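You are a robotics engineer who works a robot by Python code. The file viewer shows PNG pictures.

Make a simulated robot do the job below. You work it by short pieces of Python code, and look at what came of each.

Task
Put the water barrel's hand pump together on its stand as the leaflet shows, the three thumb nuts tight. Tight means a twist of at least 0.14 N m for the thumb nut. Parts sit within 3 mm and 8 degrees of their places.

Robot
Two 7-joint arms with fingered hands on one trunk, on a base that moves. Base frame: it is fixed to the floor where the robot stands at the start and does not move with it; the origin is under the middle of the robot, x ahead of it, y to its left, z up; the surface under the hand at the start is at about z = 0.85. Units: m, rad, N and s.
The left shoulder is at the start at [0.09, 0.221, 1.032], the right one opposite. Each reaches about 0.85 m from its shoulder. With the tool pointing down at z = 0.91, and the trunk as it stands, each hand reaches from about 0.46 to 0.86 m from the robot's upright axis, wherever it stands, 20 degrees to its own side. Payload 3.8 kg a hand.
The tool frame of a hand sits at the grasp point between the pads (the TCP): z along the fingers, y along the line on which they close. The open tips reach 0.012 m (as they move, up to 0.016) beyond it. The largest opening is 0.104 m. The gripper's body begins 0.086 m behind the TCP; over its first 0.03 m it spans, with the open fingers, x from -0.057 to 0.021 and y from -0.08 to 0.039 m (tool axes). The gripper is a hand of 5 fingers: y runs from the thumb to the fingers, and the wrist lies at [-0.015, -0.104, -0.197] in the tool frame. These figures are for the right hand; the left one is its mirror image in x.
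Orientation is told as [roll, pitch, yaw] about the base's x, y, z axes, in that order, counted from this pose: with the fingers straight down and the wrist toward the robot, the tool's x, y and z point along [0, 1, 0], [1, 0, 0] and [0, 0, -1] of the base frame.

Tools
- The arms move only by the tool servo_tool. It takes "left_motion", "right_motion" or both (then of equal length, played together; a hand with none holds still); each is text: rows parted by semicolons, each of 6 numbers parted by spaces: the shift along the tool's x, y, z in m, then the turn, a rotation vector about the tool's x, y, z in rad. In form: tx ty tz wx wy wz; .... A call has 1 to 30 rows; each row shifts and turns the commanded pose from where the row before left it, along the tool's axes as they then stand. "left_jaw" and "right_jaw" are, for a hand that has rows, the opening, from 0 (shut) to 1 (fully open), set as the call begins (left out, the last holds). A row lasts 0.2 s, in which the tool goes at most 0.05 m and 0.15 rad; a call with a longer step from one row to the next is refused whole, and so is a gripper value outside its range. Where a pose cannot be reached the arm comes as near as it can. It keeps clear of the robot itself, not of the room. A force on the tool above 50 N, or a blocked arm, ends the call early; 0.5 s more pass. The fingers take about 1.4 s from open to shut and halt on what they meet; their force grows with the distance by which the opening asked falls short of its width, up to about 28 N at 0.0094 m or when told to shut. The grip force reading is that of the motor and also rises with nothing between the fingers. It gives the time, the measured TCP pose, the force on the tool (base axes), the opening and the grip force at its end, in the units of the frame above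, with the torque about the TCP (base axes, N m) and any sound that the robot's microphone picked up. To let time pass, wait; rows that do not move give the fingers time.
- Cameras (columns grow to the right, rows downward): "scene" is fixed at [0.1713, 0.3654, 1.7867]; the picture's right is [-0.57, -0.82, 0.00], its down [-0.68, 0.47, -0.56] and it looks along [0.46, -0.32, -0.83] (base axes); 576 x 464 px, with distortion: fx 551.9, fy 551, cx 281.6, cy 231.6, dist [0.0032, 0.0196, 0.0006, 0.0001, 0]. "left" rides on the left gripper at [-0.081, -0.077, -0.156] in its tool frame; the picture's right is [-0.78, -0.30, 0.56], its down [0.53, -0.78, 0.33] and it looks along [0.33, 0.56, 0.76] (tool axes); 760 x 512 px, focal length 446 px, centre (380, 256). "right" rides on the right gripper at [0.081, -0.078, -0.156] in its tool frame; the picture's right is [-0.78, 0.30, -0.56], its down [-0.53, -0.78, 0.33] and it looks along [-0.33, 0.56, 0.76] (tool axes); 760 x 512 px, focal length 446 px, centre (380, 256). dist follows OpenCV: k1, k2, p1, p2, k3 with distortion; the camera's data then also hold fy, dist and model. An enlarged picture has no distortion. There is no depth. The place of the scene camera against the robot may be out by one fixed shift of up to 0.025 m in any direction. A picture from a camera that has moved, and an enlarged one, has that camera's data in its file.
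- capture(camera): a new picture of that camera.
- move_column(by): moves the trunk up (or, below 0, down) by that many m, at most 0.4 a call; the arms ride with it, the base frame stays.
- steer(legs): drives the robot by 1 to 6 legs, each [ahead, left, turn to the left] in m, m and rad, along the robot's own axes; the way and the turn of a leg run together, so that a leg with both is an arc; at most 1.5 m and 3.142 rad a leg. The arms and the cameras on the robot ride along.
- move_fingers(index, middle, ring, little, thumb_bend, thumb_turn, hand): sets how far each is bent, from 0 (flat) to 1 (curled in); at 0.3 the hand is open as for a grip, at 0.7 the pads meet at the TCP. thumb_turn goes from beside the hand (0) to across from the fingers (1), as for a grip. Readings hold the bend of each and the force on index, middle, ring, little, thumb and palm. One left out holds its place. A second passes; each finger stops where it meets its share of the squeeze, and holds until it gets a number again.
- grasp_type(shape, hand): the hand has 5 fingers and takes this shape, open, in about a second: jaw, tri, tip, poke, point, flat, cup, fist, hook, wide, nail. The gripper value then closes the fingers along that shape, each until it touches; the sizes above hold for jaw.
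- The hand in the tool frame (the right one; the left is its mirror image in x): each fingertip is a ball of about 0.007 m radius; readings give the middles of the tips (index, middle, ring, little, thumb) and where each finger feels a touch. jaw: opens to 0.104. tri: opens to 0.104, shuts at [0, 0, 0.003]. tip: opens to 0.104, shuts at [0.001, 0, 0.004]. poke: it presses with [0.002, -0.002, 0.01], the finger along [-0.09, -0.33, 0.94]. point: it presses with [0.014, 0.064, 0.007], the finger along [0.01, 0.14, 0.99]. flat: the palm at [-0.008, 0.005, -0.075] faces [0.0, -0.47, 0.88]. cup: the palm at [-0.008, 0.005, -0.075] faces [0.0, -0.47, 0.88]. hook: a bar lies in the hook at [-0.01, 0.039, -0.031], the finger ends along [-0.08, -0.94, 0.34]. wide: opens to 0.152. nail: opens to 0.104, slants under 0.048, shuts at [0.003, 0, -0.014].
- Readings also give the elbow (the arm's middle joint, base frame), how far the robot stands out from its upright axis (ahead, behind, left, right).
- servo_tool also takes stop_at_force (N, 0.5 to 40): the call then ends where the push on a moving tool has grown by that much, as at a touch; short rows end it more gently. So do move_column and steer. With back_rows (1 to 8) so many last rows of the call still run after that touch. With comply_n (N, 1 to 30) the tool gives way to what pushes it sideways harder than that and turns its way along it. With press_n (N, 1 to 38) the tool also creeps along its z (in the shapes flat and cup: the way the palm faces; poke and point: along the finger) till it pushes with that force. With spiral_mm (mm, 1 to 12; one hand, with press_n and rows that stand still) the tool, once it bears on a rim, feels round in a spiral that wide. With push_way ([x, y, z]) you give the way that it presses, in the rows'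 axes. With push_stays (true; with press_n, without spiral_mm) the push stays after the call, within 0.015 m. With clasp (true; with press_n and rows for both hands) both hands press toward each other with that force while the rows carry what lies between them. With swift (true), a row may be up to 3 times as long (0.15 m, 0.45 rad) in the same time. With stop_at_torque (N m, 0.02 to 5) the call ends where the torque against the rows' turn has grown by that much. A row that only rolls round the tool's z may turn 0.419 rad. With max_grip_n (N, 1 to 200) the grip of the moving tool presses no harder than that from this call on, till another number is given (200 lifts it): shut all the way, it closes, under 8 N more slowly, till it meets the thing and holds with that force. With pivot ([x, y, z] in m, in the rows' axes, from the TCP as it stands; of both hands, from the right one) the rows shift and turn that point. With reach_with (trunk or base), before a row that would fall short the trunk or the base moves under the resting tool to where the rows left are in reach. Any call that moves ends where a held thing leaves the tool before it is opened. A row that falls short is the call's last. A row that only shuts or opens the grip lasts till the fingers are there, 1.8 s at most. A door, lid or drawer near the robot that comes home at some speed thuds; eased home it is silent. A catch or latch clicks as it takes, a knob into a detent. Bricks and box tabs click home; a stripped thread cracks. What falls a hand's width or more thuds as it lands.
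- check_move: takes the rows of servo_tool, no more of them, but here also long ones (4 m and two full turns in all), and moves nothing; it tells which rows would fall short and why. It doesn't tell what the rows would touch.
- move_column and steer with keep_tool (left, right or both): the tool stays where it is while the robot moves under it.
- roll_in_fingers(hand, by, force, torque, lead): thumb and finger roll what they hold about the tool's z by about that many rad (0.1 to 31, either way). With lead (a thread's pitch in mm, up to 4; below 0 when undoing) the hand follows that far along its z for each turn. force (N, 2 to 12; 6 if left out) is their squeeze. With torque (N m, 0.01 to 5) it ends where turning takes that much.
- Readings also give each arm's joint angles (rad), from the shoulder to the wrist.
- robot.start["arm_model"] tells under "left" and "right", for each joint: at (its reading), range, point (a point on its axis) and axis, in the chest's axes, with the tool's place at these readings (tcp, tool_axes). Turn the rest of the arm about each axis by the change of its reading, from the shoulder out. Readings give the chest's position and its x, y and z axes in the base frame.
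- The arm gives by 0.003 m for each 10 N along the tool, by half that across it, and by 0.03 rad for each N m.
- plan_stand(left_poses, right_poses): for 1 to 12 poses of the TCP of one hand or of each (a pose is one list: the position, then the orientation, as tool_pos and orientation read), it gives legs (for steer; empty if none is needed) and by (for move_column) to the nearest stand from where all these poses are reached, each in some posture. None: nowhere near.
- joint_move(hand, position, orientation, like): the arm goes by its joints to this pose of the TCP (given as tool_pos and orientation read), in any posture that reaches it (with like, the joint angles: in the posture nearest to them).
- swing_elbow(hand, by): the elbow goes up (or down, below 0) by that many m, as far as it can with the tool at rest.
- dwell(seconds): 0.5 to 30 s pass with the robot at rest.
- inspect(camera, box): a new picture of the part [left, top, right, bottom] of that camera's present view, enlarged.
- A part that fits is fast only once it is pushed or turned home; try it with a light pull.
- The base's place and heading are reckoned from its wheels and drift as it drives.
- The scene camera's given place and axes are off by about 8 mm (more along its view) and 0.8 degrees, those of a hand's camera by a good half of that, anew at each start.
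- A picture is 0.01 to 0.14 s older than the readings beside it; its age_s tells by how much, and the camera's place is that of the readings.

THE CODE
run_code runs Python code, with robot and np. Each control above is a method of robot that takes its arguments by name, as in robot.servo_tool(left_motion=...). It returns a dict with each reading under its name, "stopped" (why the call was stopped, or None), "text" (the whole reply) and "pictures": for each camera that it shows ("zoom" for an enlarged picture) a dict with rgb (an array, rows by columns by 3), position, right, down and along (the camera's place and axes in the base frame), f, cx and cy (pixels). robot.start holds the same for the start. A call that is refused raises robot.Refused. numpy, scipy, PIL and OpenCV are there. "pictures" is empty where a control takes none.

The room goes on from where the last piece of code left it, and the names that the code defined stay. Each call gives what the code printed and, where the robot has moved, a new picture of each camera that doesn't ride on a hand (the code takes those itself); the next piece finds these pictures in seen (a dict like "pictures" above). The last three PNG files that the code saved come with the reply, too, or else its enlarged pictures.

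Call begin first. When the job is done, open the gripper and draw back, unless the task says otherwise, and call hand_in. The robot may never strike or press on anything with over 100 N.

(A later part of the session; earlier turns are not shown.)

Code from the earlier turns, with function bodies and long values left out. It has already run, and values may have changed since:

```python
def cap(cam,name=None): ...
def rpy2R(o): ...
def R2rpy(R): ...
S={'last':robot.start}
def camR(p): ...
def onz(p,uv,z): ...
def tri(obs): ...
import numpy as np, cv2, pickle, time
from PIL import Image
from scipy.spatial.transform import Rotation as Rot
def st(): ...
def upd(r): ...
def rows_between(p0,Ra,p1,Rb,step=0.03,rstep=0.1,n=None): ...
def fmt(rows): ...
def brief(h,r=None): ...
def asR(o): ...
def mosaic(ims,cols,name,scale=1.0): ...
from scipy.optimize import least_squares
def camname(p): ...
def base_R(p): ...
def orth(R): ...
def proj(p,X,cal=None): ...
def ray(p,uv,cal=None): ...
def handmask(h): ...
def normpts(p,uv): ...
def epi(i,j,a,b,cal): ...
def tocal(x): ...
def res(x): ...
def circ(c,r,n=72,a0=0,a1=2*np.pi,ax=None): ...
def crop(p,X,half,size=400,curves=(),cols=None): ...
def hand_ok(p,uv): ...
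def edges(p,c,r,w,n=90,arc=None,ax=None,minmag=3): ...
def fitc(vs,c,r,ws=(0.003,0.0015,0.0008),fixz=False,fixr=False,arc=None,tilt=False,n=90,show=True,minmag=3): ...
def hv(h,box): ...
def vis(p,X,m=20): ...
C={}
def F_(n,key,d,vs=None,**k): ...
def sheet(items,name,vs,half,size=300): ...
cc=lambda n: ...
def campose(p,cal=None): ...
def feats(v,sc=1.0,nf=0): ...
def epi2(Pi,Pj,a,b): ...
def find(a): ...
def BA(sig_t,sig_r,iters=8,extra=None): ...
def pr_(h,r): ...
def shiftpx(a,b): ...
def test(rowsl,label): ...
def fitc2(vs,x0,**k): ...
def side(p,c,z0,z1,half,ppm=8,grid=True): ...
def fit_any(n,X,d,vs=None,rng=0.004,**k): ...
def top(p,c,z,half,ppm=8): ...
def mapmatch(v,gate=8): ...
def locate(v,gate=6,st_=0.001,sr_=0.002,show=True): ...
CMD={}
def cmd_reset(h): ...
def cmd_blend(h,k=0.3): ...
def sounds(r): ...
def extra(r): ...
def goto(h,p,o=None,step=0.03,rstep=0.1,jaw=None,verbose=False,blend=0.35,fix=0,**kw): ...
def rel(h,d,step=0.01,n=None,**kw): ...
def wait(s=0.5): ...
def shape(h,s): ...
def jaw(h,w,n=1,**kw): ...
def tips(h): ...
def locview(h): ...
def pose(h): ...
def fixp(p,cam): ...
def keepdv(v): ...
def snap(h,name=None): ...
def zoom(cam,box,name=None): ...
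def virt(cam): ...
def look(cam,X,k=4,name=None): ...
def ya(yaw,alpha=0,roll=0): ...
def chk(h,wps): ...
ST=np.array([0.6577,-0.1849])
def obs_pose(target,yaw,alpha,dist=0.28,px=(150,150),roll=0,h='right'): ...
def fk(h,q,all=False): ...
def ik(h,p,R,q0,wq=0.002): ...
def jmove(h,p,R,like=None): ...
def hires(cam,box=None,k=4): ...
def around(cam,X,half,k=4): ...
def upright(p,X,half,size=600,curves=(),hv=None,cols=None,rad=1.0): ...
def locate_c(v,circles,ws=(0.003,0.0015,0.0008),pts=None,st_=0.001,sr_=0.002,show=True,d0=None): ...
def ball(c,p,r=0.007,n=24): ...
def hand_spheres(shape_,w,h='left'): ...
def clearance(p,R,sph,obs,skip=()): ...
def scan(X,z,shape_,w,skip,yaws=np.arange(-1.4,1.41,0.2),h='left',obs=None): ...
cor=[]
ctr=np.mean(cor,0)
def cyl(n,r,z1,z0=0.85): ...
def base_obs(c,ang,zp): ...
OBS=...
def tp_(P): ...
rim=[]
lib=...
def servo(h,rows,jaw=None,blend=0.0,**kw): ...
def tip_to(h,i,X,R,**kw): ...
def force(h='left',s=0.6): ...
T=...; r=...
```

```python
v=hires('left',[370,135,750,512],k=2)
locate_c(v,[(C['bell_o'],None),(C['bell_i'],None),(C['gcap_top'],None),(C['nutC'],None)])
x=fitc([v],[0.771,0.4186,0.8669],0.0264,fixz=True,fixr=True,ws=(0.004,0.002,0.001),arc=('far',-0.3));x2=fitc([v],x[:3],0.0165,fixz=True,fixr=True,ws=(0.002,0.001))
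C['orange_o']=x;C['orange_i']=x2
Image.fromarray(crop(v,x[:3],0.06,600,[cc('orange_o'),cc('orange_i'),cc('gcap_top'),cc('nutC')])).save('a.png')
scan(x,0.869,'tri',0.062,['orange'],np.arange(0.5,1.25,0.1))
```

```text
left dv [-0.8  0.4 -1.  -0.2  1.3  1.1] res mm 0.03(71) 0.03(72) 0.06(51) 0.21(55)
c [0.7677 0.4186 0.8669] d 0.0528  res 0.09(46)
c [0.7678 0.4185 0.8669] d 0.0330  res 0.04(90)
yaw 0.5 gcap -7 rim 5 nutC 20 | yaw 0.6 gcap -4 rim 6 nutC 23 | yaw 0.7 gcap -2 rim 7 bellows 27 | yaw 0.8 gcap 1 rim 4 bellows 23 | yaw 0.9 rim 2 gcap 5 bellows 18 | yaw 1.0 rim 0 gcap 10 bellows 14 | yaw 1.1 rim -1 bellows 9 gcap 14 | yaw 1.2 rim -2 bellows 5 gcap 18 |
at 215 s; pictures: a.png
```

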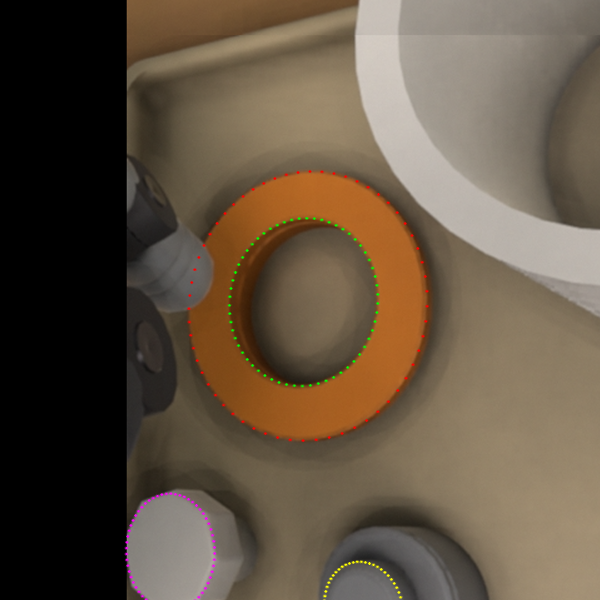

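```python
X=C['orange_o'][:2]
goto('left',[*X,0.97],[0,0,0.87]);shape('left','tri');jaw('left',0.061);wait()
print(st()['left_fingertips'],st()['left_width'])
goto('left',[*X,0.895],step=0.02,verbose=True);wait();cmd_blend('left',0.4)
r=goto('left',[*X,0.8698],step=0.003,stop_at_force=2.0,verbose=True)
print(force(),tips('left')[[0,1,4]],st()['left_finger forces'])
v=snap('left','a.png')
```

```text
[[-0.0093, 0.0381, 0.0039], [0.0093, 0.0384, 0.0035], [0.0251, -0.0072, -0.0546], [0.0356, -0.0074, -0.0617], [0.0001, -0.0385, 0.0029]] 0.0612
left pos [0.7702 0.4164 0.8962] rpy [-0.001 -0.001  0.862] F [-0.7, -0.1, 0.5] T [-0.01, -0.02, 0.01] w 0.0610 grip 0.2 ff [0.1, 0.0, 0.0, 0.1, 0.0, 0.0] stop=None
left pos [0.7689 0.4165 0.8685] rpy [-0.001 -0.001  0.862] F [0.5, 0.9, 0.7] T [-0.02, -0.04, -0.01] w 0.0610 grip 0.0 ff [0.1, 0.2, 0.0, 0.0, 0.0, 0.1] stop=None
[-0.01  0.07  0.48] [[0.799  0.4416 0.8651]
 [0.785  0.4539 0.8655]
 [0.7421 0.3894 0.8661]] [0.0, 0.1, 0.1, 0.0, 0.0, 0.1]
at 224 s; pictures: scene, a.png
```

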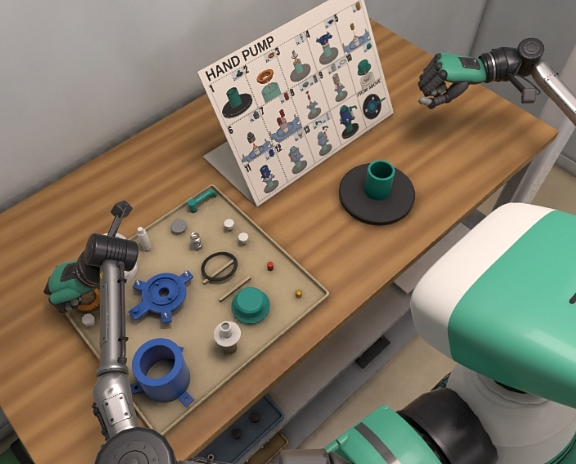

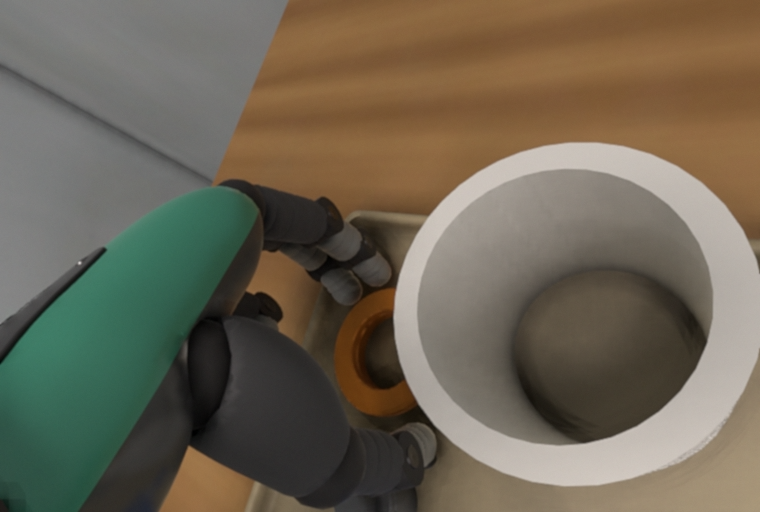

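```python
r=jaw('left',0.0,max_grip_n=6);print(brief('left'),r['left_fingertips'],r.get('left_touch'))
r=wait();print(brief('left'))
r=rel('left',[0,0,0.02],step=0.005);print(brief('left'))
r=rel('left',[0,0,0.08],step=0.015);print(brief('left'),force())
v=around('left',pose('left')[0],0.04,3);Image.fromarray(crop(v,pose('left')[0],0.05,700)).save('a.png')
```

```text
left pos [0.7693 0.4165 0.869 ] rpy [-0.001 -0.001  0.862] F [-0.4, -0.4, 0.4] T [-0.01, -0.02, -0.01] w 0.0463 grip 5.9 ff [2.4, 2.9, 0.1, 0.0, 5.2, 0.0] stop=None [[-0.0082, 0.03, 0.004], [0.0099, 0.0309, 0.0041], [0.0255, -0.0071, -0.06], [0.0363, -0.0081, -0.0658], [-0.0005, -0.0317, 0.0034]] [[-0.0056, 0.0251, 0.0036], [0.0081, 0.0242, 0.0038], None, None, [0.0009, -0.026, 0.0029]]
left pos [0.7693 0.4165 0.869 ] rpy [-0.001 -0.001  0.862] F [0.0, 0.3, -0.6] T [-0.03, -0.01, 0.0] w 0.0463 grip 6.2 ff [2.5, 3.2, 0.0, 0.0, 5.3, 0.0] stop=None
left pos [0.7713 0.4151 0.8907] rpy [-0.001 -0.001  0.862] F [-0.2, -0.3, -0.4] T [-0.05, -0.01, 0.02] w 0.0462 grip 5.8 ff [2.6, 3.0, 0.0, 0.1, 5.4, 0.0] stop=None
left pos [0.7714 0.4154 0.9689] rpy [-0.001 -0.001  0.862] F [0.8, -0.1, -0.2] T [0.03, 0.0, -0.02] w 0.0462 grip 6.2 ff [2.6, 3.0, 0.1, 0.0, 5.3, 0.0] stop=None [-0.18  0.43 -0.21]
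at 229 s; pictures: scene, a.png
```

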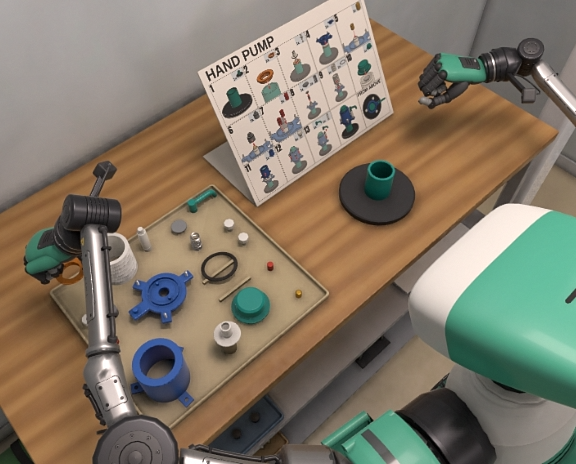

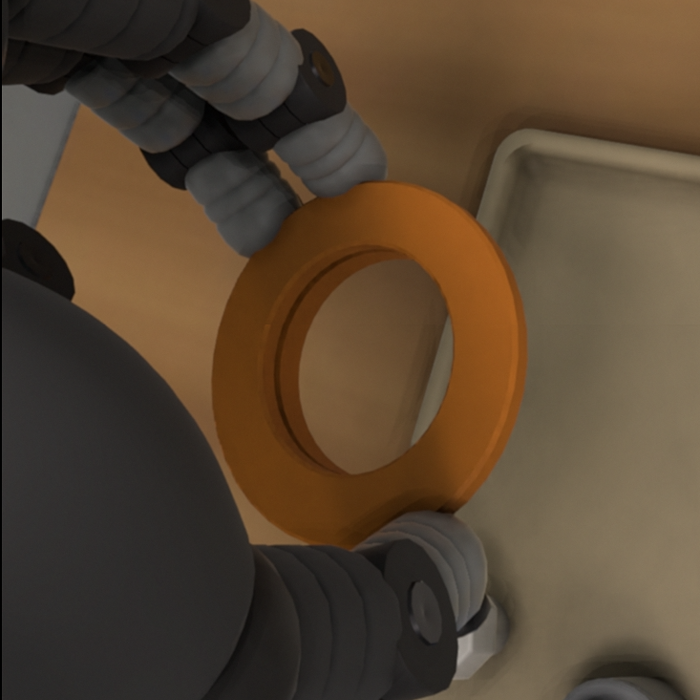

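```python
YL=-0.6
def carry_to(xy,z,yaw=YL,zc=1.05,step=0.025):
    p=CMD['left'][0]
    goto('left',[p[0],p[1],zc],step=step)
    goto('left',[0.66,0.1,zc],[0,0,-0.2],step=step)
    goto('left',[xy[0],xy[1],zc],[0,0,yaw],step=step);wait();cmd_blend('left',0.4)
    r=goto('left',[xy[0],xy[1],z],step=0.012,verbose=True,stop_at_force=4);wait();cmd_blend('left',0.3)
    return r
carry_to(ST,0.958)
del OBS['orange']
p,R=pose('left')
vr=around('right',[*ST,0.945],0.035,4);vl=around('left',[*ST,0.945],0.045,3)
locate_c(vr,[(C['stand_i'],('near',0.0)),(C['stand_o'],('near',0.0))],d0=vr.get('dv'));
locate_c(vl,[(C['stand_o'],None),(C['stand_i'],None)])
x=fitc([vr,vl],p-[0,0,0.002],0.0165,fixr=True,tilt=True,ws=(0.003,0.0015,0.0008))
print('offset',x[:2]-ST,'in tool',R.T@(x[:3]-p))
cs=[cc('stand_i'),cc('stand_o'),circ(x[:3],0.0165,ax=x[4:]),circ(x[:3],0.0264,ax=x[4:])]
mosaic([upright(vr,[*ST,0.945],0.04,800,cs),upright(vl,[*ST,0.945],0.04,800,cs)],2,'a.png')
```

```text
left pos [ 0.6575 -0.1847  0.9591] rpy [-0.006 -0.003 -0.6  ] F [0.8, 0.6, -0.6] T [-0.02, 0.01, 0.01] w 0.0462 grip 5.8 ff [2.1, 2.9, 0.0, 0.0, 5.3, 0.0] stop=None
right dv [ 0.1 -0.9 -0.4  0.1 -0.5  0.4] res mm 0.33(34) 0.06(34)
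left dv [-0.4 -0.4 -0.1  0.3 -0.4  0. ] res mm 0.05(37) 0.10(42)
c [ 0.6561 -0.1837  0.9579] d 0.0330 tilt [-0.0232  0.0095] res 0.06(89) 0.08(89)
offset [-0.0016  0.0012] in tool [-0.0011  0.      0.001 ]
at 242 s; pictures: scene, a.png
```

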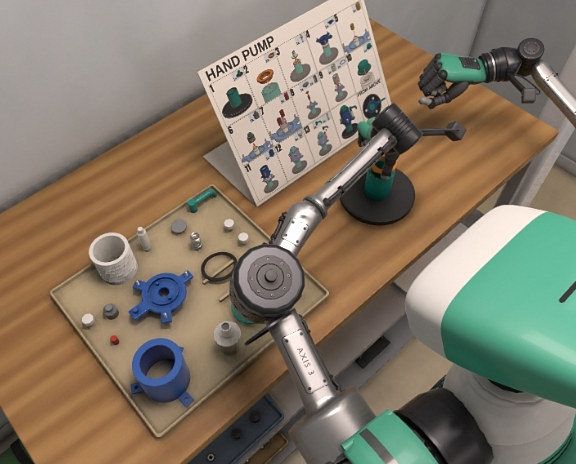

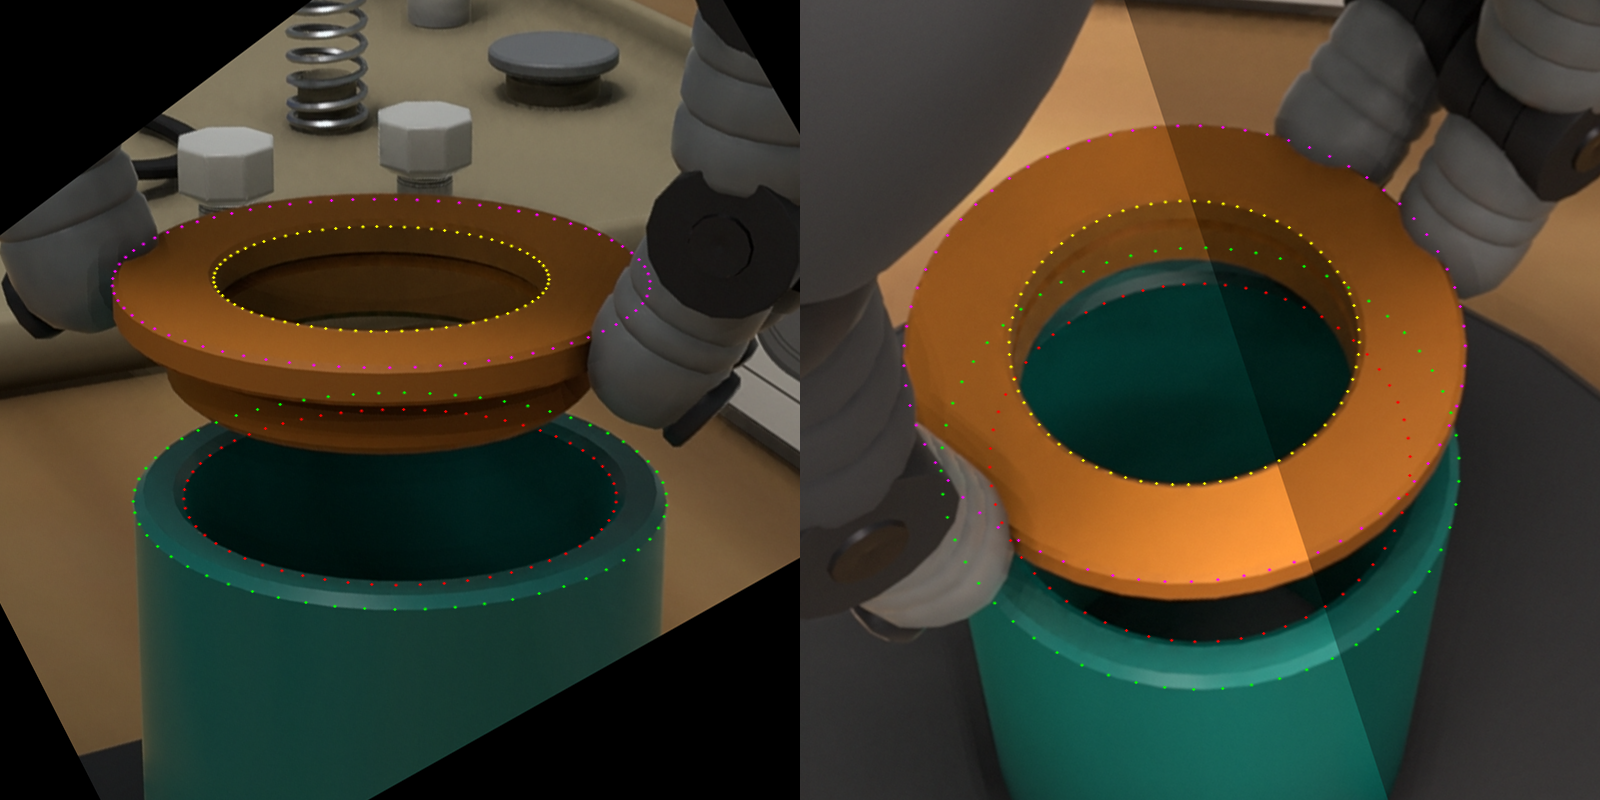

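```python
def meas_orange(x0):
    vr=look('right',[*ST,0.942],4);vl=look('left',[*ST,0.942],3)
    locate_c(vl,[(C['stand_o'],('near',0.3))],show=False)
    x=fitc([vr,vl],x0,0.0165,fixr=True,tilt=True,ws=(0.003,0.0015,0.0008));return x,vr,vl
rel('left',[0.0016,-0.0012,-0.010],step=0.004);wait()
for it in range(4):
    x,vr,vl=meas_orange(pose('left')[0]+[-0.0006,-0.0009,-0.001]);e=ST-x[:2];print('err mm',e*1000)
    if np.linalg.norm(e)<0.0008: break
    rel('left',[*(0.8*e),0]);wait()
r=rel('left',[0,0,-0.010],step=0.0015,stop_at_force=2.5);print(brief('left'),force())
x,vr,vl=meas_orange(pose('left')[0]+[-0.0006,-0.0009,-0.001])
cs=[cc('stand_i'),cc('stand_o'),circ(x[:3],0.0165,ax=x[4:])]
mosaic([upright(vr,[*ST,0.94],0.04,700,cs),upright(vl,[*ST,0.94],0.04,700,cs)],2,'a.png')
```

```text
c [ 0.6574 -0.1858  0.9486] d 0.0330 tilt [-0.023   0.0079] res 0.06(90) 0.19(60)
err mm [0.2763 0.8776]
c [ 0.6575 -0.1852  0.9485] d 0.0330 tilt [-0.0227  0.0125] res 0.07(90) 0.09(90)
err mm [0.1876 0.2655]
  >> stopped in row 7 (left hand) : the force on the tool changed by as much as was asked; the commanded pose now lies on the row's line, as far along as the tool got
left pos [ 0.6602 -0.1875  0.9442] rpy [-0.004 -0.001 -0.6  ] F [-0.8, -0.1, -0.3] T [0.0, 0.0, 0.01] w 0.0451 grip 5.5 ff [2.3, 3.4, 0.1, 0.1, 6.2, 0.0] stop=stopped in row 7 (left hand): the force on the tool changed by as much as was asked; the commanded pose now lies on the row's line, as far along as the tool got [-0.31 -0.17  0.48]
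c [ 0.6584 -0.1844  0.9422] d 0.0330 tilt [ 0.0794 -0.0594] res 0.06(90) 0.32(49)
at 247 s; pictures: scene, a.png
```

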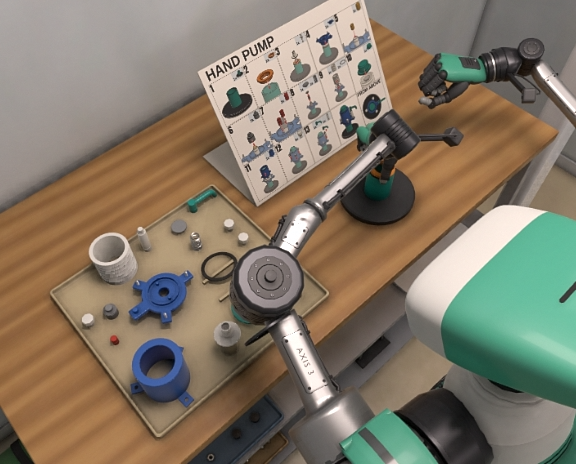

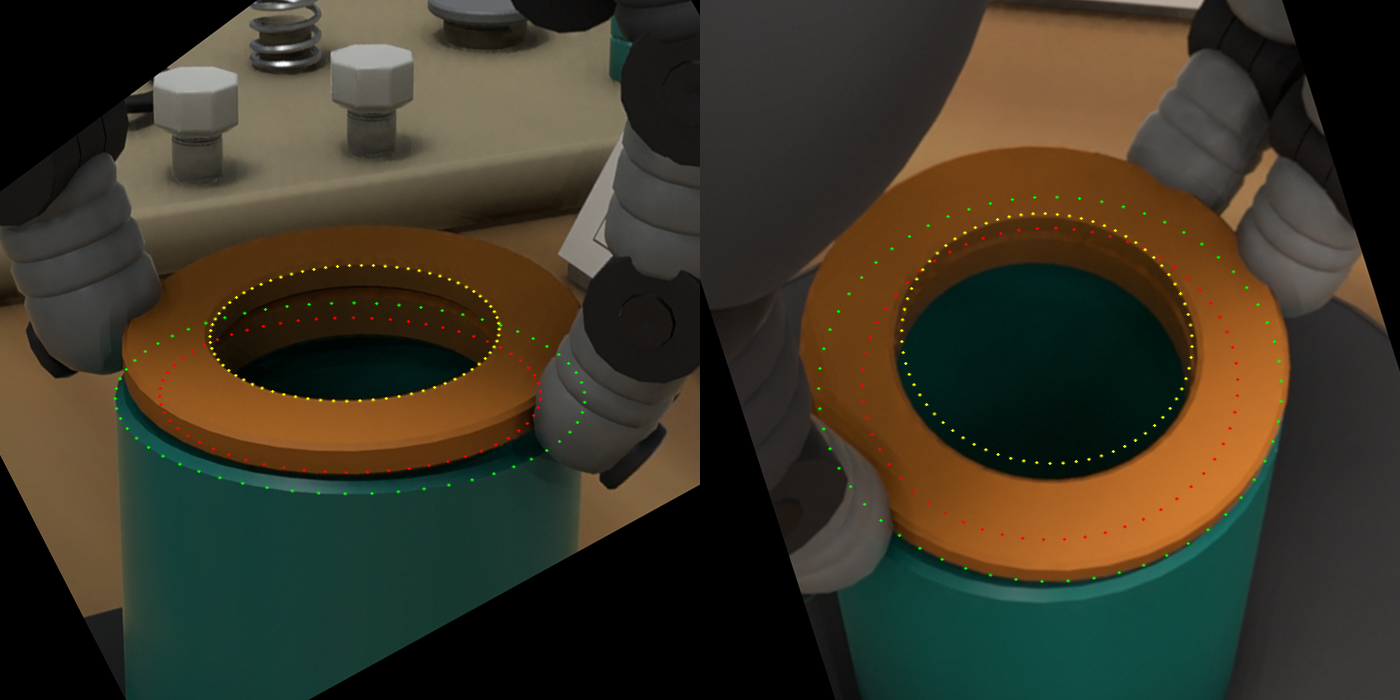

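```python
jaw('left',0.066);wait()
rel('left',[0,0,0.03],step=0.01);wait()
vr=look('right',[*ST,0.942],4);vl=look('left',[*ST,0.942],3)
locate_c(vl,[(C['stand_o'],('near',0.3))],show=False)
x=fitc([vr],[*ST,0.940],0.0165,fixr=True,tilt=True,ws=(0.003,0.0015,0.0008))
x=fitc([vr,vl],x[:3],0.0165,fixr=True,tilt=True,ws=(0.0015,0.0008),ax0=x[4:])
cs=[cc('stand_o'),circ(x[:3],0.0165,ax=x[4:])]
mosaic([upright(vr,[*ST,0.94],0.04,700,cs),upright(vl,[*ST,0.94],0.04,700,cs)],2,'a.png')
```

```text
c [ 0.6582 -0.1841  0.939 ] d 0.0330 tilt [-0.0118  0.0042] res 0.05(90)
c [ 0.6578 -0.1852  0.9395] d 0.0330 tilt [-0.0139  0.0062] res 0.06(90) 0.44(53)
at 250 s; pictures: scene, a.png
```

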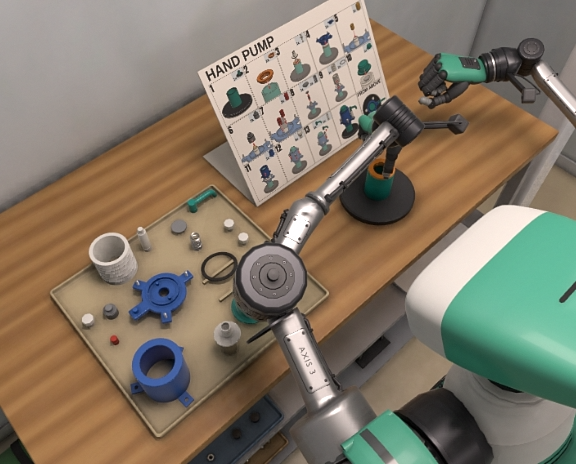

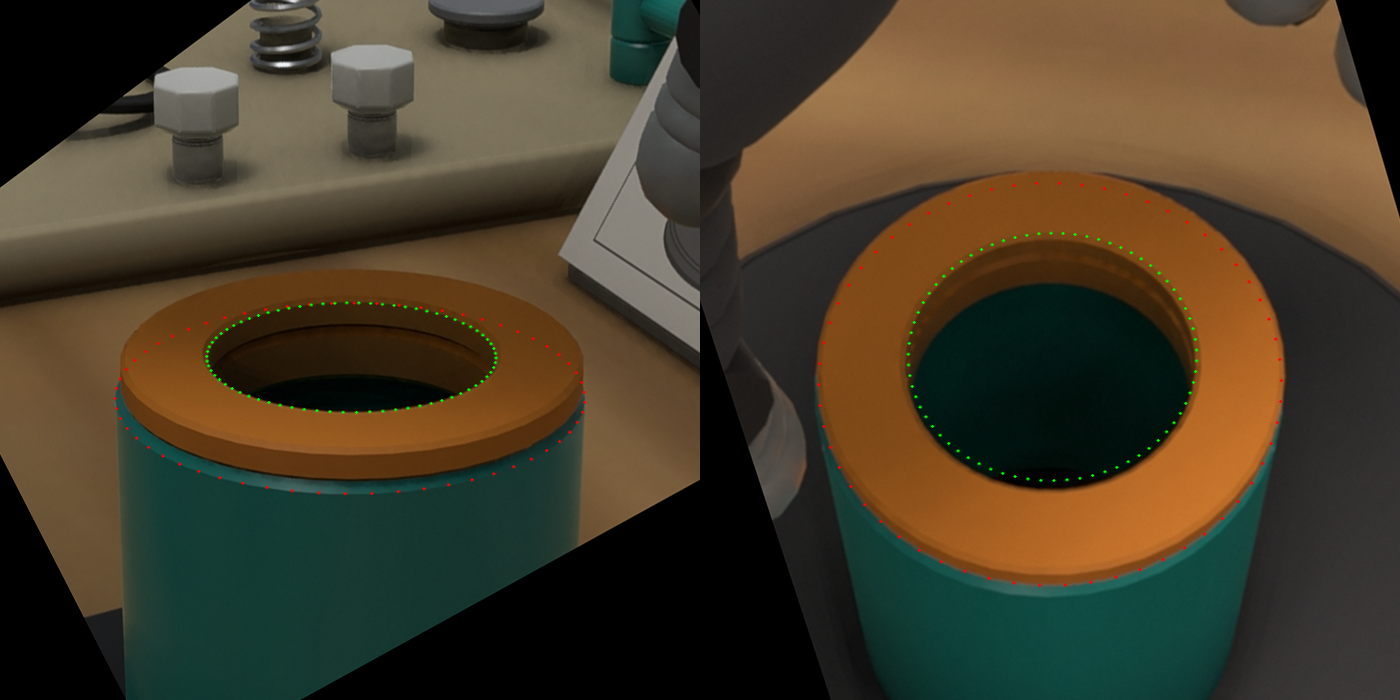

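```python
C['ring_on']=np.r_[ST,0.9392,0.0165,0,0]
def from_stand(zc=1.05):
    p=CMD['left'][0]
    goto('left',[p[0],p[1],max(zc,p[2])],step=0.025);goto('left',[0.66,0.1,zc],[0,0,-0.2])
X=C['flange'][:2]
scan(X,0.938,'tri',0.034,['stem'],np.arange(-0.6,0.9,0.3))
print(chk('left',[([*ST,1.05],[0,0,YL]),([0.66,0.1,1.05],[0,0,-0.2]),([*X,1.05],[0,0,0.0]),([*X,0.937],[0,0,0.0])]))
from_stand();goto('left',[*X,1.03],[0,0,0.0]);jaw('left',0.034);wait();cmd_blend('left',0.4)
goto('left',[*X,0.965],step=0.015,verbose=True);wait();cmd_blend('left',0.3)
r=goto('left',[*X,0.938],step=0.004,stop_at_force=2,verbose=True);wait()
v=around('left',[*X,0.93],0.03,3)
x=fitc([v],C['flange'][:3],0.023,fixr=True,fixz=True,arc=('near',-0.2))
T=tips('left');print(T[[0,1,4]])
Image.fromarray(upright(v,[*X,0.93],0.04,700,[cc('flange'),cc('stem_o')]+[ball(T[i],v) for i in (0,1,4)])).save('a.png')
```

```text
yaw -0.6 holder 30 push 45 housing 57 | yaw -0.3 holder 30 push 46 housing 52 | yaw 0.0 holder 30 push 49 housing 50 | yaw 0.3 holder 30 housing 46 push 54 | yaw 0.6 holder 30 housing 45 push 60 | 
every row is in reach
left pos [0.5379 0.2484 0.9651] rpy [-0.001 -0.001 -0.007] F [-0.4, -0.6, -0.1] T [0.01, -0.01, -0.05] w 0.0360 grip 0.2 ff [0.0, 0.0, 0.0, 0.1, 0.1, 0.0] stop=None
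left pos [0.5376 0.2475 0.9371] rpy [-0.001 -0.001 -0.007] F [-0.5, -0.2, 0.1] T [-0.04, 0.04, -0.01] w 0.0360 grip 0.0 ff [0.0, 0.1, 0.0, 0.0, 0.0, 0.0] stop=None
c [0.5355 0.248  0.9184] d 0.0460  res 0.10(39)
[[0.559  0.2399 0.9327]
 [0.5592 0.2563 0.9339]
 [0.5106 0.249  0.9343]]
at 262 s; pictures: scene, a.png
```

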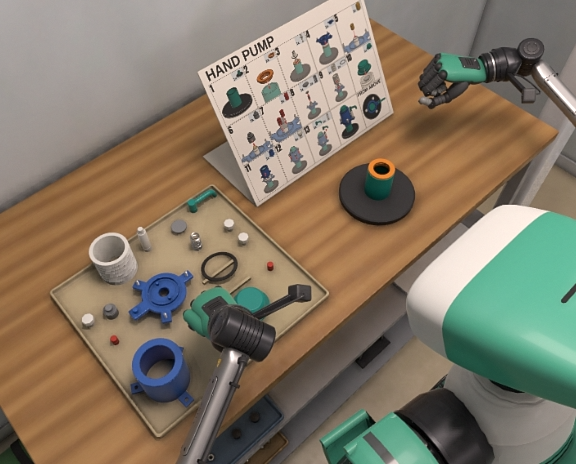

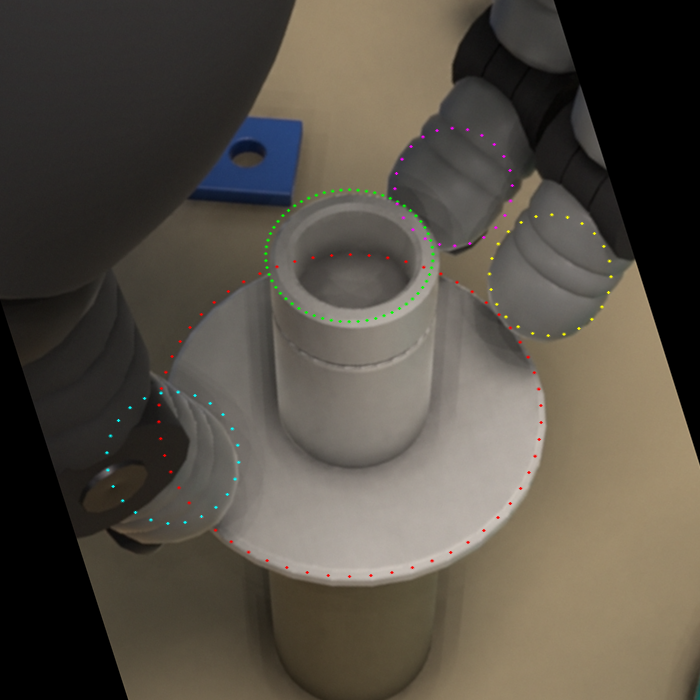

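```python
r=jaw('left',0.0,max_grip_n=7);print(brief('left'),r['left_fingertips']);print(force())
r=rel('left',[0,0,0.02],step=0.004,stop_at_force=4);print(brief('left'))
if not r['stopped']:
    r=rel('left',[0,0,0.06],step=0.005,stop_at_force=4);print(brief('left'))
print(force())
p=pose('left')[0];v=around('left',p-[0,0,0.04],0.05,3);vs=look('scene',p-[0,0,0.05],5)
mosaic([upright(v,p-[0,0,0.04],0.06,600),upright(vs,p-[0,0,0.04],0.07,600)],2,'a.png')
```

```text
left pos [0.5376 0.2474 0.9372] rpy [-0.001 -0.001 -0.007] F [0.9, -0.9, 0.3] T [0.01, -0.04, -0.03] w 0.0125 grip 4.9 ff [1.3, 1.9, 0.1, 0.1, 3.4, 0.0] stop=None [[-0.0093, 0.0106, 0.0034], [0.0088, 0.0115, 0.0037], [0.0247, -0.0068, -0.0568], [0.0352, -0.0085, -0.0637], [0.0, -0.0161, 0.003]]
[1.   0.22 0.25]
left pos [0.5383 0.2478 0.9571] rpy [-0.001 -0.001 -0.007] F [0.5, 0.0, 0.2] T [0.01, 0.01, -0.04] w 0.0109 grip 4.6 ff [2.2, 2.6, 0.0, 0.0, 4.3, 0.0] stop=None
left pos [0.5403 0.2472 1.0175] rpy [-0.001 -0.001 -0.007] F [-1.2, -0.1, -0.4] T [0.0, 0.01, 0.01] w 0.0109 grip 5.2 ff [2.2, 2.5, 0.0, 0.0, 4.4, 0.0] stop=None
[ 0.06 -0.12 -0.34]
at 269 s; pictures: scene, a.png
```

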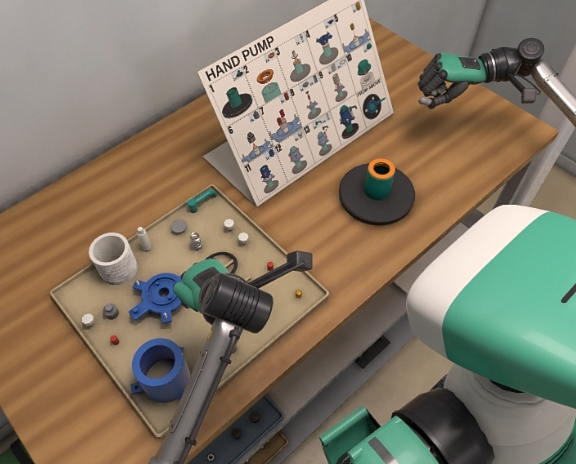

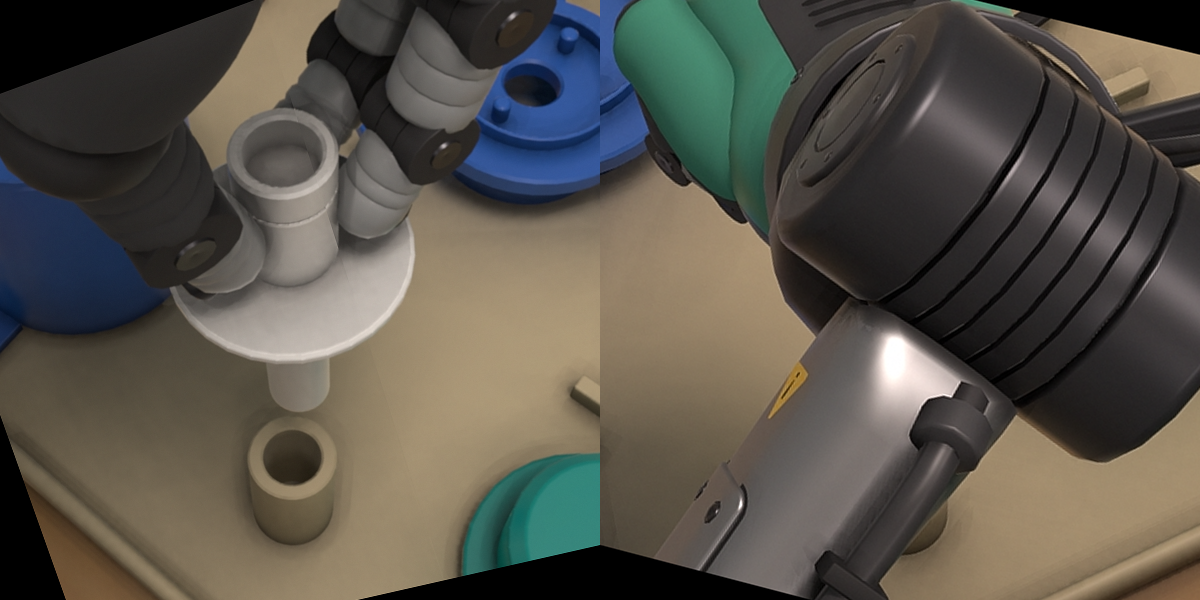

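```python
del OBS['stem']
carry_to(ST,1.035,zc=1.07)
p,R=pose('left')
vr=around('right',p-[0,0,0.04],0.06,3);vl=around('left',p-[0,0,0.02],0.04,3)
locate_c(vr,[(C['ring_on'],None)]);keepdv(vr)
mosaic([upright(vr,p-[0,0,0.04],0.065,800),upright(vl,p-[0,0,0.03],0.05,800)],2,'a.png')
```

```text
left pos [ 0.6582 -0.1846  1.0328] rpy [ 0.003  0.    -0.6  ] F [0.5, -0.6, -0.6] T [0.0, 0.01, 0.0] w 0.0106 grip 4.4 ff [2.7, 2.9, 0.0, 0.0, 4.5, 0.0] stop=None
right dv [ 0.2  3.8 -1.3 15.2  0.1  5. ] res mm 0.07(72)
at 278 s; pictures: scene, a.png
```

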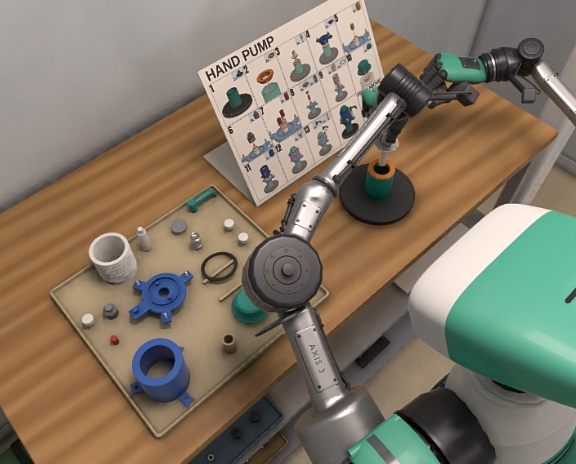

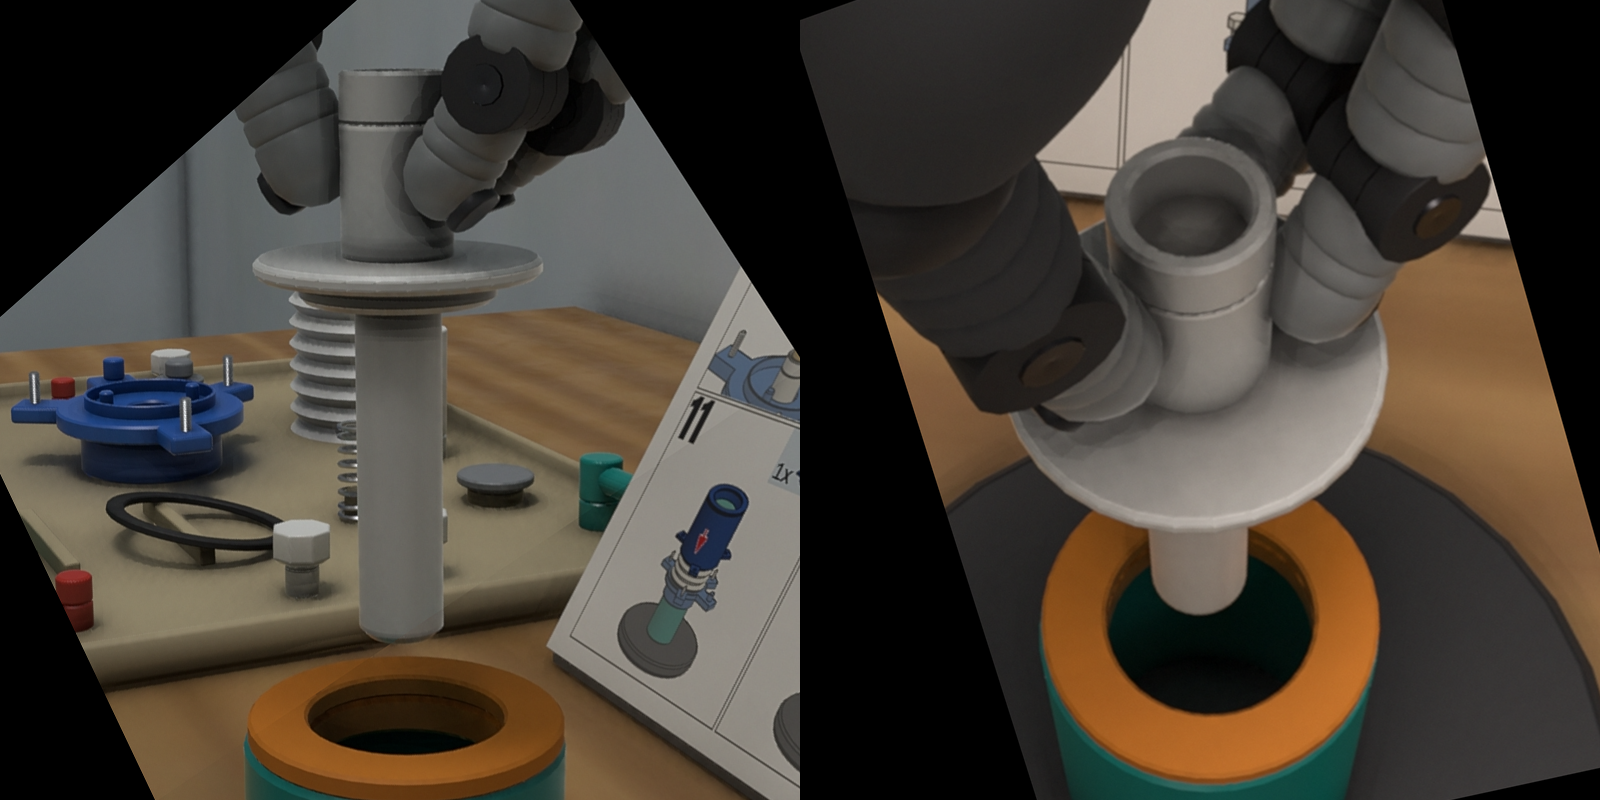

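```python
lib=r'''
def model_pts(v,el,x):
    """points and tangents of one model element; x = x,y,z,tx,ty"""
    Rm=Rot.from_rotvec([x[3],x[4],0]).as_matrix();a=Rm[:,2];o,_=campose(v)
    if el[0]=='c':
        _,r,dz,arc=el[:4];n=60;t=np.arange(n)*2*np.pi/n
        c=x[:3]+a*dz;az=np.arctan2(o[1]-el_ref[1],o[0]-el_ref[0]);cs=np.cos(t-az)
        if arc is not None: t=t[(cs>arc[1]) if arc[0]=='near' else (cs<-arc[1])]
        return c+r*np.c_[np.cos(t),np.sin(t),0*t]@Rm.T, np.c_[-np.sin(t),np.cos(t),0*t]@Rm.T
    _,r,z0,z1=el[:4];sides=el[5] if len(el)>5 else (1,-1)
    zs=np.linspace(z0,z1,14);P=[]
    w=o-x[:3];w=w-a*(w@a);D=np.linalg.norm(w);w/=D;u=np.cross(a,w)
    for s in sides:
        nn=w*r/D+s*u*np.sqrt(1-(r/D)**2);P.append(x[:3]+np.outer(zs,a)+r*nn)
    P=np.vstack(P);return P,np.tile(a,(len(P),1))
def search(v,P,T,w,minmag=2.0):
    uv=proj(v,P);t=proj(v,P+T*1e-4)-uv;N=np.c_[t[:,1],-t[:,0]];N/=np.linalg.norm(N,axis=1)[:,None]
    o,_=campose(v);d=np.linalg.norm(P.mean(0)-o);wp=max(2.5,w*v['f']/d);s=np.arange(-wp-1,wp+1.01,0.25)
    Q=uv[:,None,:]+s[None,:,None]*N[:,None,:];H,W=v['rgb'].shape[:2]
    ok=(Q[...,0].min(1)>1)&(Q[...,0].max(1)<W-2)&(Q[...,1].min(1)>1)&(Q[...,1].max(1)<H-2)
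    if 'sm' not in v: v['sm']=cv2.GaussianBlur(v['rgb'].astype(np.float32),(0,0),1.2)
    I=cv2.remap(v['sm'],Q[...,0].astype(np.float32),Q[...,1].astype(np.float32),cv2.INTER_CUBIC)
    G=np.linalg.norm(I[:,8:]-I[:,:-8],axis=2)/2;sg=s[4:-4];k=G.argmax(1)
    ok&=(G.max(1)>minmag)&(k>0)&(k<G.shape[1]-1)
    return np.where(ok)[0],(uv+sg[k,None]*N)[ok],N[ok],d/v['f']
def fit_axi(vs,model,x0,ws=(0.0025,0.0012,0.0007),sig=(0.01,0.01,0.01,0.2,0.2),show=True,minmag=2.0):
    global el_ref
    x=np.array(x0,float);x0=x.copy();el_ref=x.copy();sig=np.array(sig)
    for w in ws:
        for it in range(2):
            E=[]
            for v in vs:
                for el in model:
                    if len(el)>4 and el[4] and v['cam'][0] not in el[4]: continue
                    e=search(v,*model_pts(v,el,x),w,minmag)
                    if len(e[0]): E.append((v,el,e))
            sc=max(0.12,w*1000/6)
            def rs(y,split=False):
                L=[((proj(v,model_pts(v,el,y)[0][e[0]])-e[1])*e[2]).sum(1)*e[3]*1000 for v,el,e in E]
                return L if split else np.r_[np.concatenate(L)/sc,(y-x0)/sig]
            x=least_squares(rs,x,loss='cauchy',f_scale=1.0,x_scale=[1e-3]*3+[1e-2]*2).x
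    if show: print('pose',np.round(x,4),' '.join('%s%s%.0f:%.2f(%d)'%(v['cam'][0],el[0],el[1]*2000,np.median(np.abs(l)),len(l)) for (v,el,e),l in zip(E,rs(x,True))))
    return x
def curves(v,model,x):
    global el_ref
    el_ref=x
    return [model_pts(v,el,x)[0] for el in model if not(len(el)>4 and el[4] and v['cam'][0] not in el[4])]
def axis(x): return Rot.from_rotvec([x[3],x[4],0]).as_matrix()[:,2]
def show2(vs,X,half,models,size=700,name='a.png',hv=None):
    mosaic([upright(v,X,half,size,sum([curves(v,m,x) for m,x in models],[]),hv=hv) for v in vs],len(vs),name)
def locate_m(v,models,ws=(0.002,0.001,0.0007),pts=None,st_=0.0007,sr_=0.0015,show=True,d0=None):
    """correct a view's pose from fixed parts [(model,x)]"""
    global el_ref
    d0=np.zeros(6) if d0 is None else np.array(d0);d=d0.copy()
    for w in ws:
        for it in range(2):
            v['dv']=d;E=[]
            for model,x in models:
                el_ref=np.array(x)
                for el in model:
                    if len(el)>4 and el[4] and v['cam'][0] not in el[4]: continue
                    P,T=model_pts(v,el,np.array(x));e=search(v,P,T,w)
                    if len(e[0]): E.append((P,e))
            sc=max(0.15,w*1000/6)*2.5
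            def rs(y,split=False):
                v['dv']=y;L=[((proj(v,P[e[0]])-e[1])*e[2]).sum(1)*e[3]*1000 for P,e in E]
                if split: return L
                r=np.concatenate(L)/(sc/2.5);r=np.sign(r)*np.sqrt(np.log1p(r**2))/2.5
                if pts is not None:
                    q=(proj(dict(pts[0],dv=y),pts[1])-pts[2]).ravel()*446/pts[0]['f']/0.4;r=np.r_[r,np.sign(q)*np.sqrt(np.log1p(q**2))/1.5]
                return np.r_[r,(y-d0)/np.array([st_]*3+[sr_]*3)]
            d=least_squares(rs,d,x_scale=0.001).x
    L=rs(d,True);v['dv']=d
    if show: print(v['cam'],'dv',np.round(d*1000,1),'res',' '.join('%.2f(%d)'%(np.median(np.abs(l)),len(l)) for l in L))
    return d
def turn_about(h,P,rv,shift=(0,0,0),step=0.004,rstep=0.04,**kw):
    """turn the hand by the world rotation vector rv about the world point P, then shift"""
    p,R=CMD[h];Q=Rot.from_rotvec(rv).as_matrix()
    return goto(h,np.array(P)+Q@(p-np.array(P))+np.array(shift),Q@R,step=step,rstep=rstep,blend=0,**kw)
'''
open('lib11.py','w').write(lib);exec(lib)
M_TUBE=[('s',0.027,-0.05,-0.006,'')];X_TUBE=np.r_[ST,0.936,0,0]
def reloc_right(models,show=True):
    vf=snap('right');X,uv=mapmatch(vf,4);v=around('right',[*ST,0.925],0.035,3)
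    locate_m(v,models,pts=(vf,X,uv),show=show);keepdv(v);return v
v=reloc_right([(M_TUBE,X_TUBE)])
M_RING=[('c',0.0165,0,None,''),('c',0.0264,-0.0003,('far',0.0),'')]
X_RING=fit_axi([v],M_RING,np.r_[ST,0.9392,0,0],sig=(0.0003,0.0003,0.01,0.1,0.1))
vr['dv']=v['dv']
M_STEM=[('c',0.0066,0.0295,None,'l'),('c',0.0089,0.0295,None,'l'),('c',0.023,-0.0012,('near',0.1),'l'),('c',0.0225,0,('far',-0.2),'r'),('s',0.007,-0.058,-0.012,'r'),('s',0.007,-0.058,-0.05,'l')]
locate_m(vl,[(M_RING,X_RING),(M_TUBE,X_TUBE)])
x=fit_axi([vr,vl],M_STEM,np.r_[ST[0]-0.0005,ST[1]+0.001,1.0140,0,0])
show2([vr,vl],p-[0,0,0.04],0.065,[(M_STEM,x),(M_RING,X_RING),(M_TUBE,X_TUBE)],800)
```

```text
right dv [ 0.1 -0.6 -0.6  0.6 -0.4  0.7] res 0.14(28)
pose [ 0.6579 -0.185   0.9393 -0.0151  0.0024] rc33:0.06(60) rc53:0.31(14)
left dv [-0.7 -0.7  0.   0.8 -0.6  0. ] res 0.09(53) 0.14(20) 0.03(25)
pose [ 0.6568 -0.1829  1.0159 -0.0046 -0.0173] rc45:0.15(29) rs14:0.17(26) lc13:0.10(60) lc18:0.04(52) lc46:0.12(24) ls14:0.10(28)
at 278 s; pictures: a.png
```

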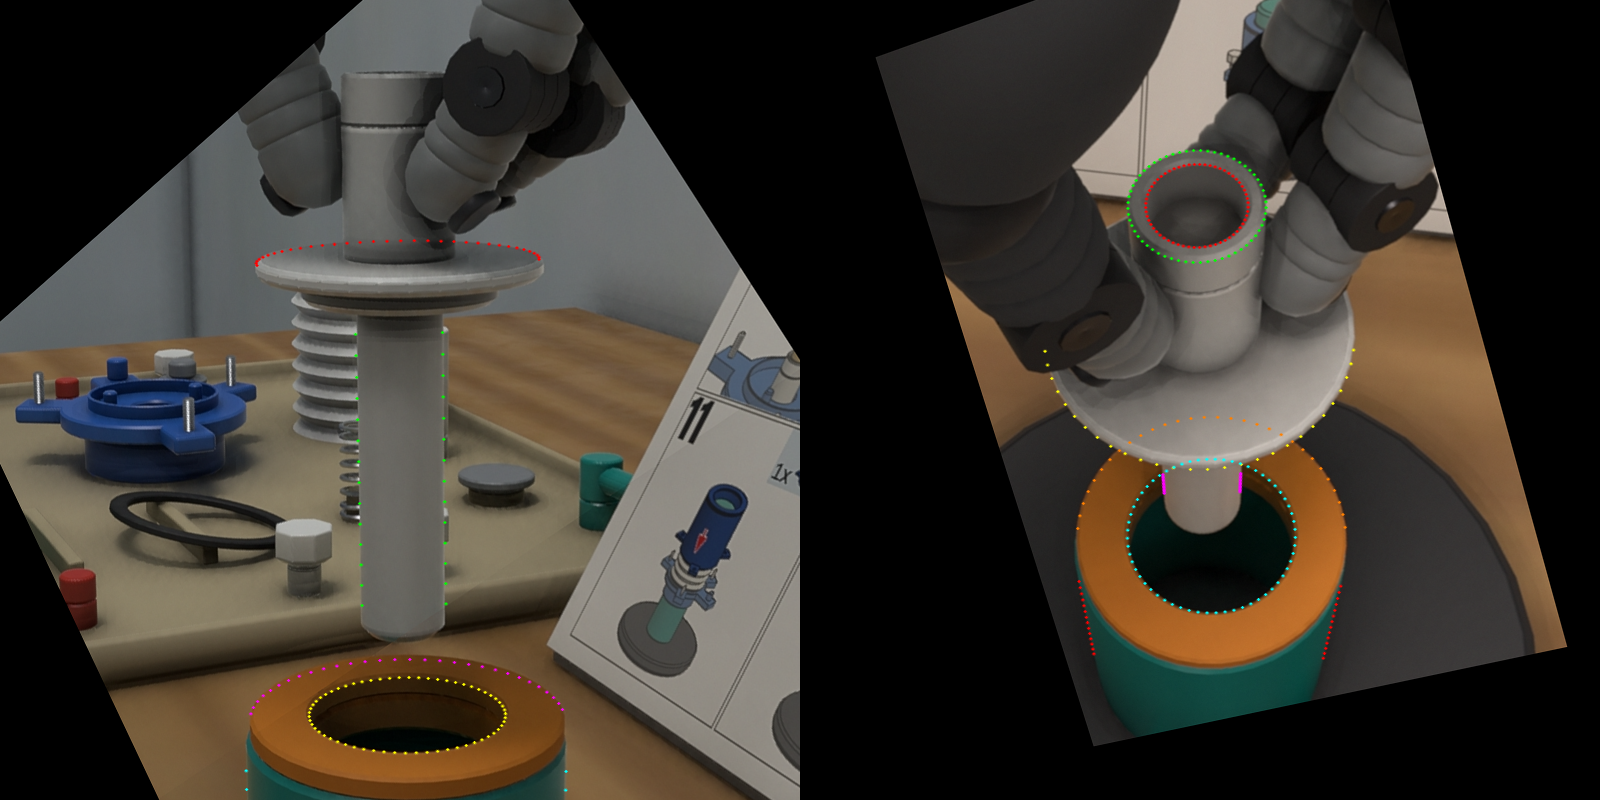

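```python
def track(x):
    """remember the part's pose in the tool frame"""
    p,R=pose('left');S['held']=(R.T@(x[:3]-p),R.T@axis(x))
def predict():
    p,R=pose('left');t,a=S['held'];a=R@a;return np.r_[p+R@t,-a[1],a[0]]
def measure(model,fixed,Xv,kr=4,kl=3,ws=(0.0025,0.0012,0.0007),sig=(0.003,0.003,0.003,0.05,0.05),show=True):
    vr=look('right',Xv,kr);vl=look('left',Xv,kl)
    if fixed: locate_m(vl,fixed,show=show)
    x=fit_axi([vr,vl],model,predict(),ws=ws,sig=sig,show=show);track(x);S['v']=[vr,vl];return x
track(x)
turn_about('left',x[:3],[-x[3],-x[4],0],[*(X_RING[:2]-x[:2]),0])
r=rel('left',[0,0,-(x[2]-0.952)],step=0.008,stop_at_force=3);wait()
M_STEM2=[('c',0.0066,0.0295,None,'l'),('c',0.0089,0.0295,None,'l'),('c',0.023,-0.0012,('near',0.1),'l'),('c',0.0225,0,('far',-0.2),'r'),('c',0.023,-0.0022,('near',0.3),'r'),('s',0.009,0.002,0.008,'r')]
FIX_RING=[([('c',0.0265,-0.003,('near',0.2),'')],X_RING),(M_TUBE,X_TUBE)]
for it in range(4):
    x=measure(M_STEM2,FIX_RING,[*ST,0.955],kr=3,kl=3);e=X_RING[:2]-x[:2];print('err',e*1000)
    if np.linalg.norm(e)<0.0006 or it==3: break
    rel('left',[*(0.8*e),0]);wait()
show2(S['v'],[*ST,0.955],0.04,[(M_STEM2,x)]+FIX_RING)
```

```text
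left dv [-0.3 -0.2 -0.1  0.4 -0.2 -0.1] res 0.07(26) 0.01(26)
pose [ 0.6564 -0.1866  0.9527  0.005  -0.0008] rc45:0.10(22) rc46:0.28(19) rs18:0.34(16) lc13:0.16(60) lc18:0.09(52) lc46:0.06(26)
err [1.4282 1.5916]
left dv [-0.9  0.3 -0.7 -0.5 -0.5  0.1] res 0.10(26) 0.12(27)
pose [ 0.6578 -0.1851  0.9531  0.0087 -0.0047] rc45:0.08(22) rc46:0.18(14) rs18:0.45(15) lc13:0.21(60) lc18:0.15(54) lc46:0.08(26)
err [0.0775 0.0346]
at 283 s; pictures: scene, a.png
```

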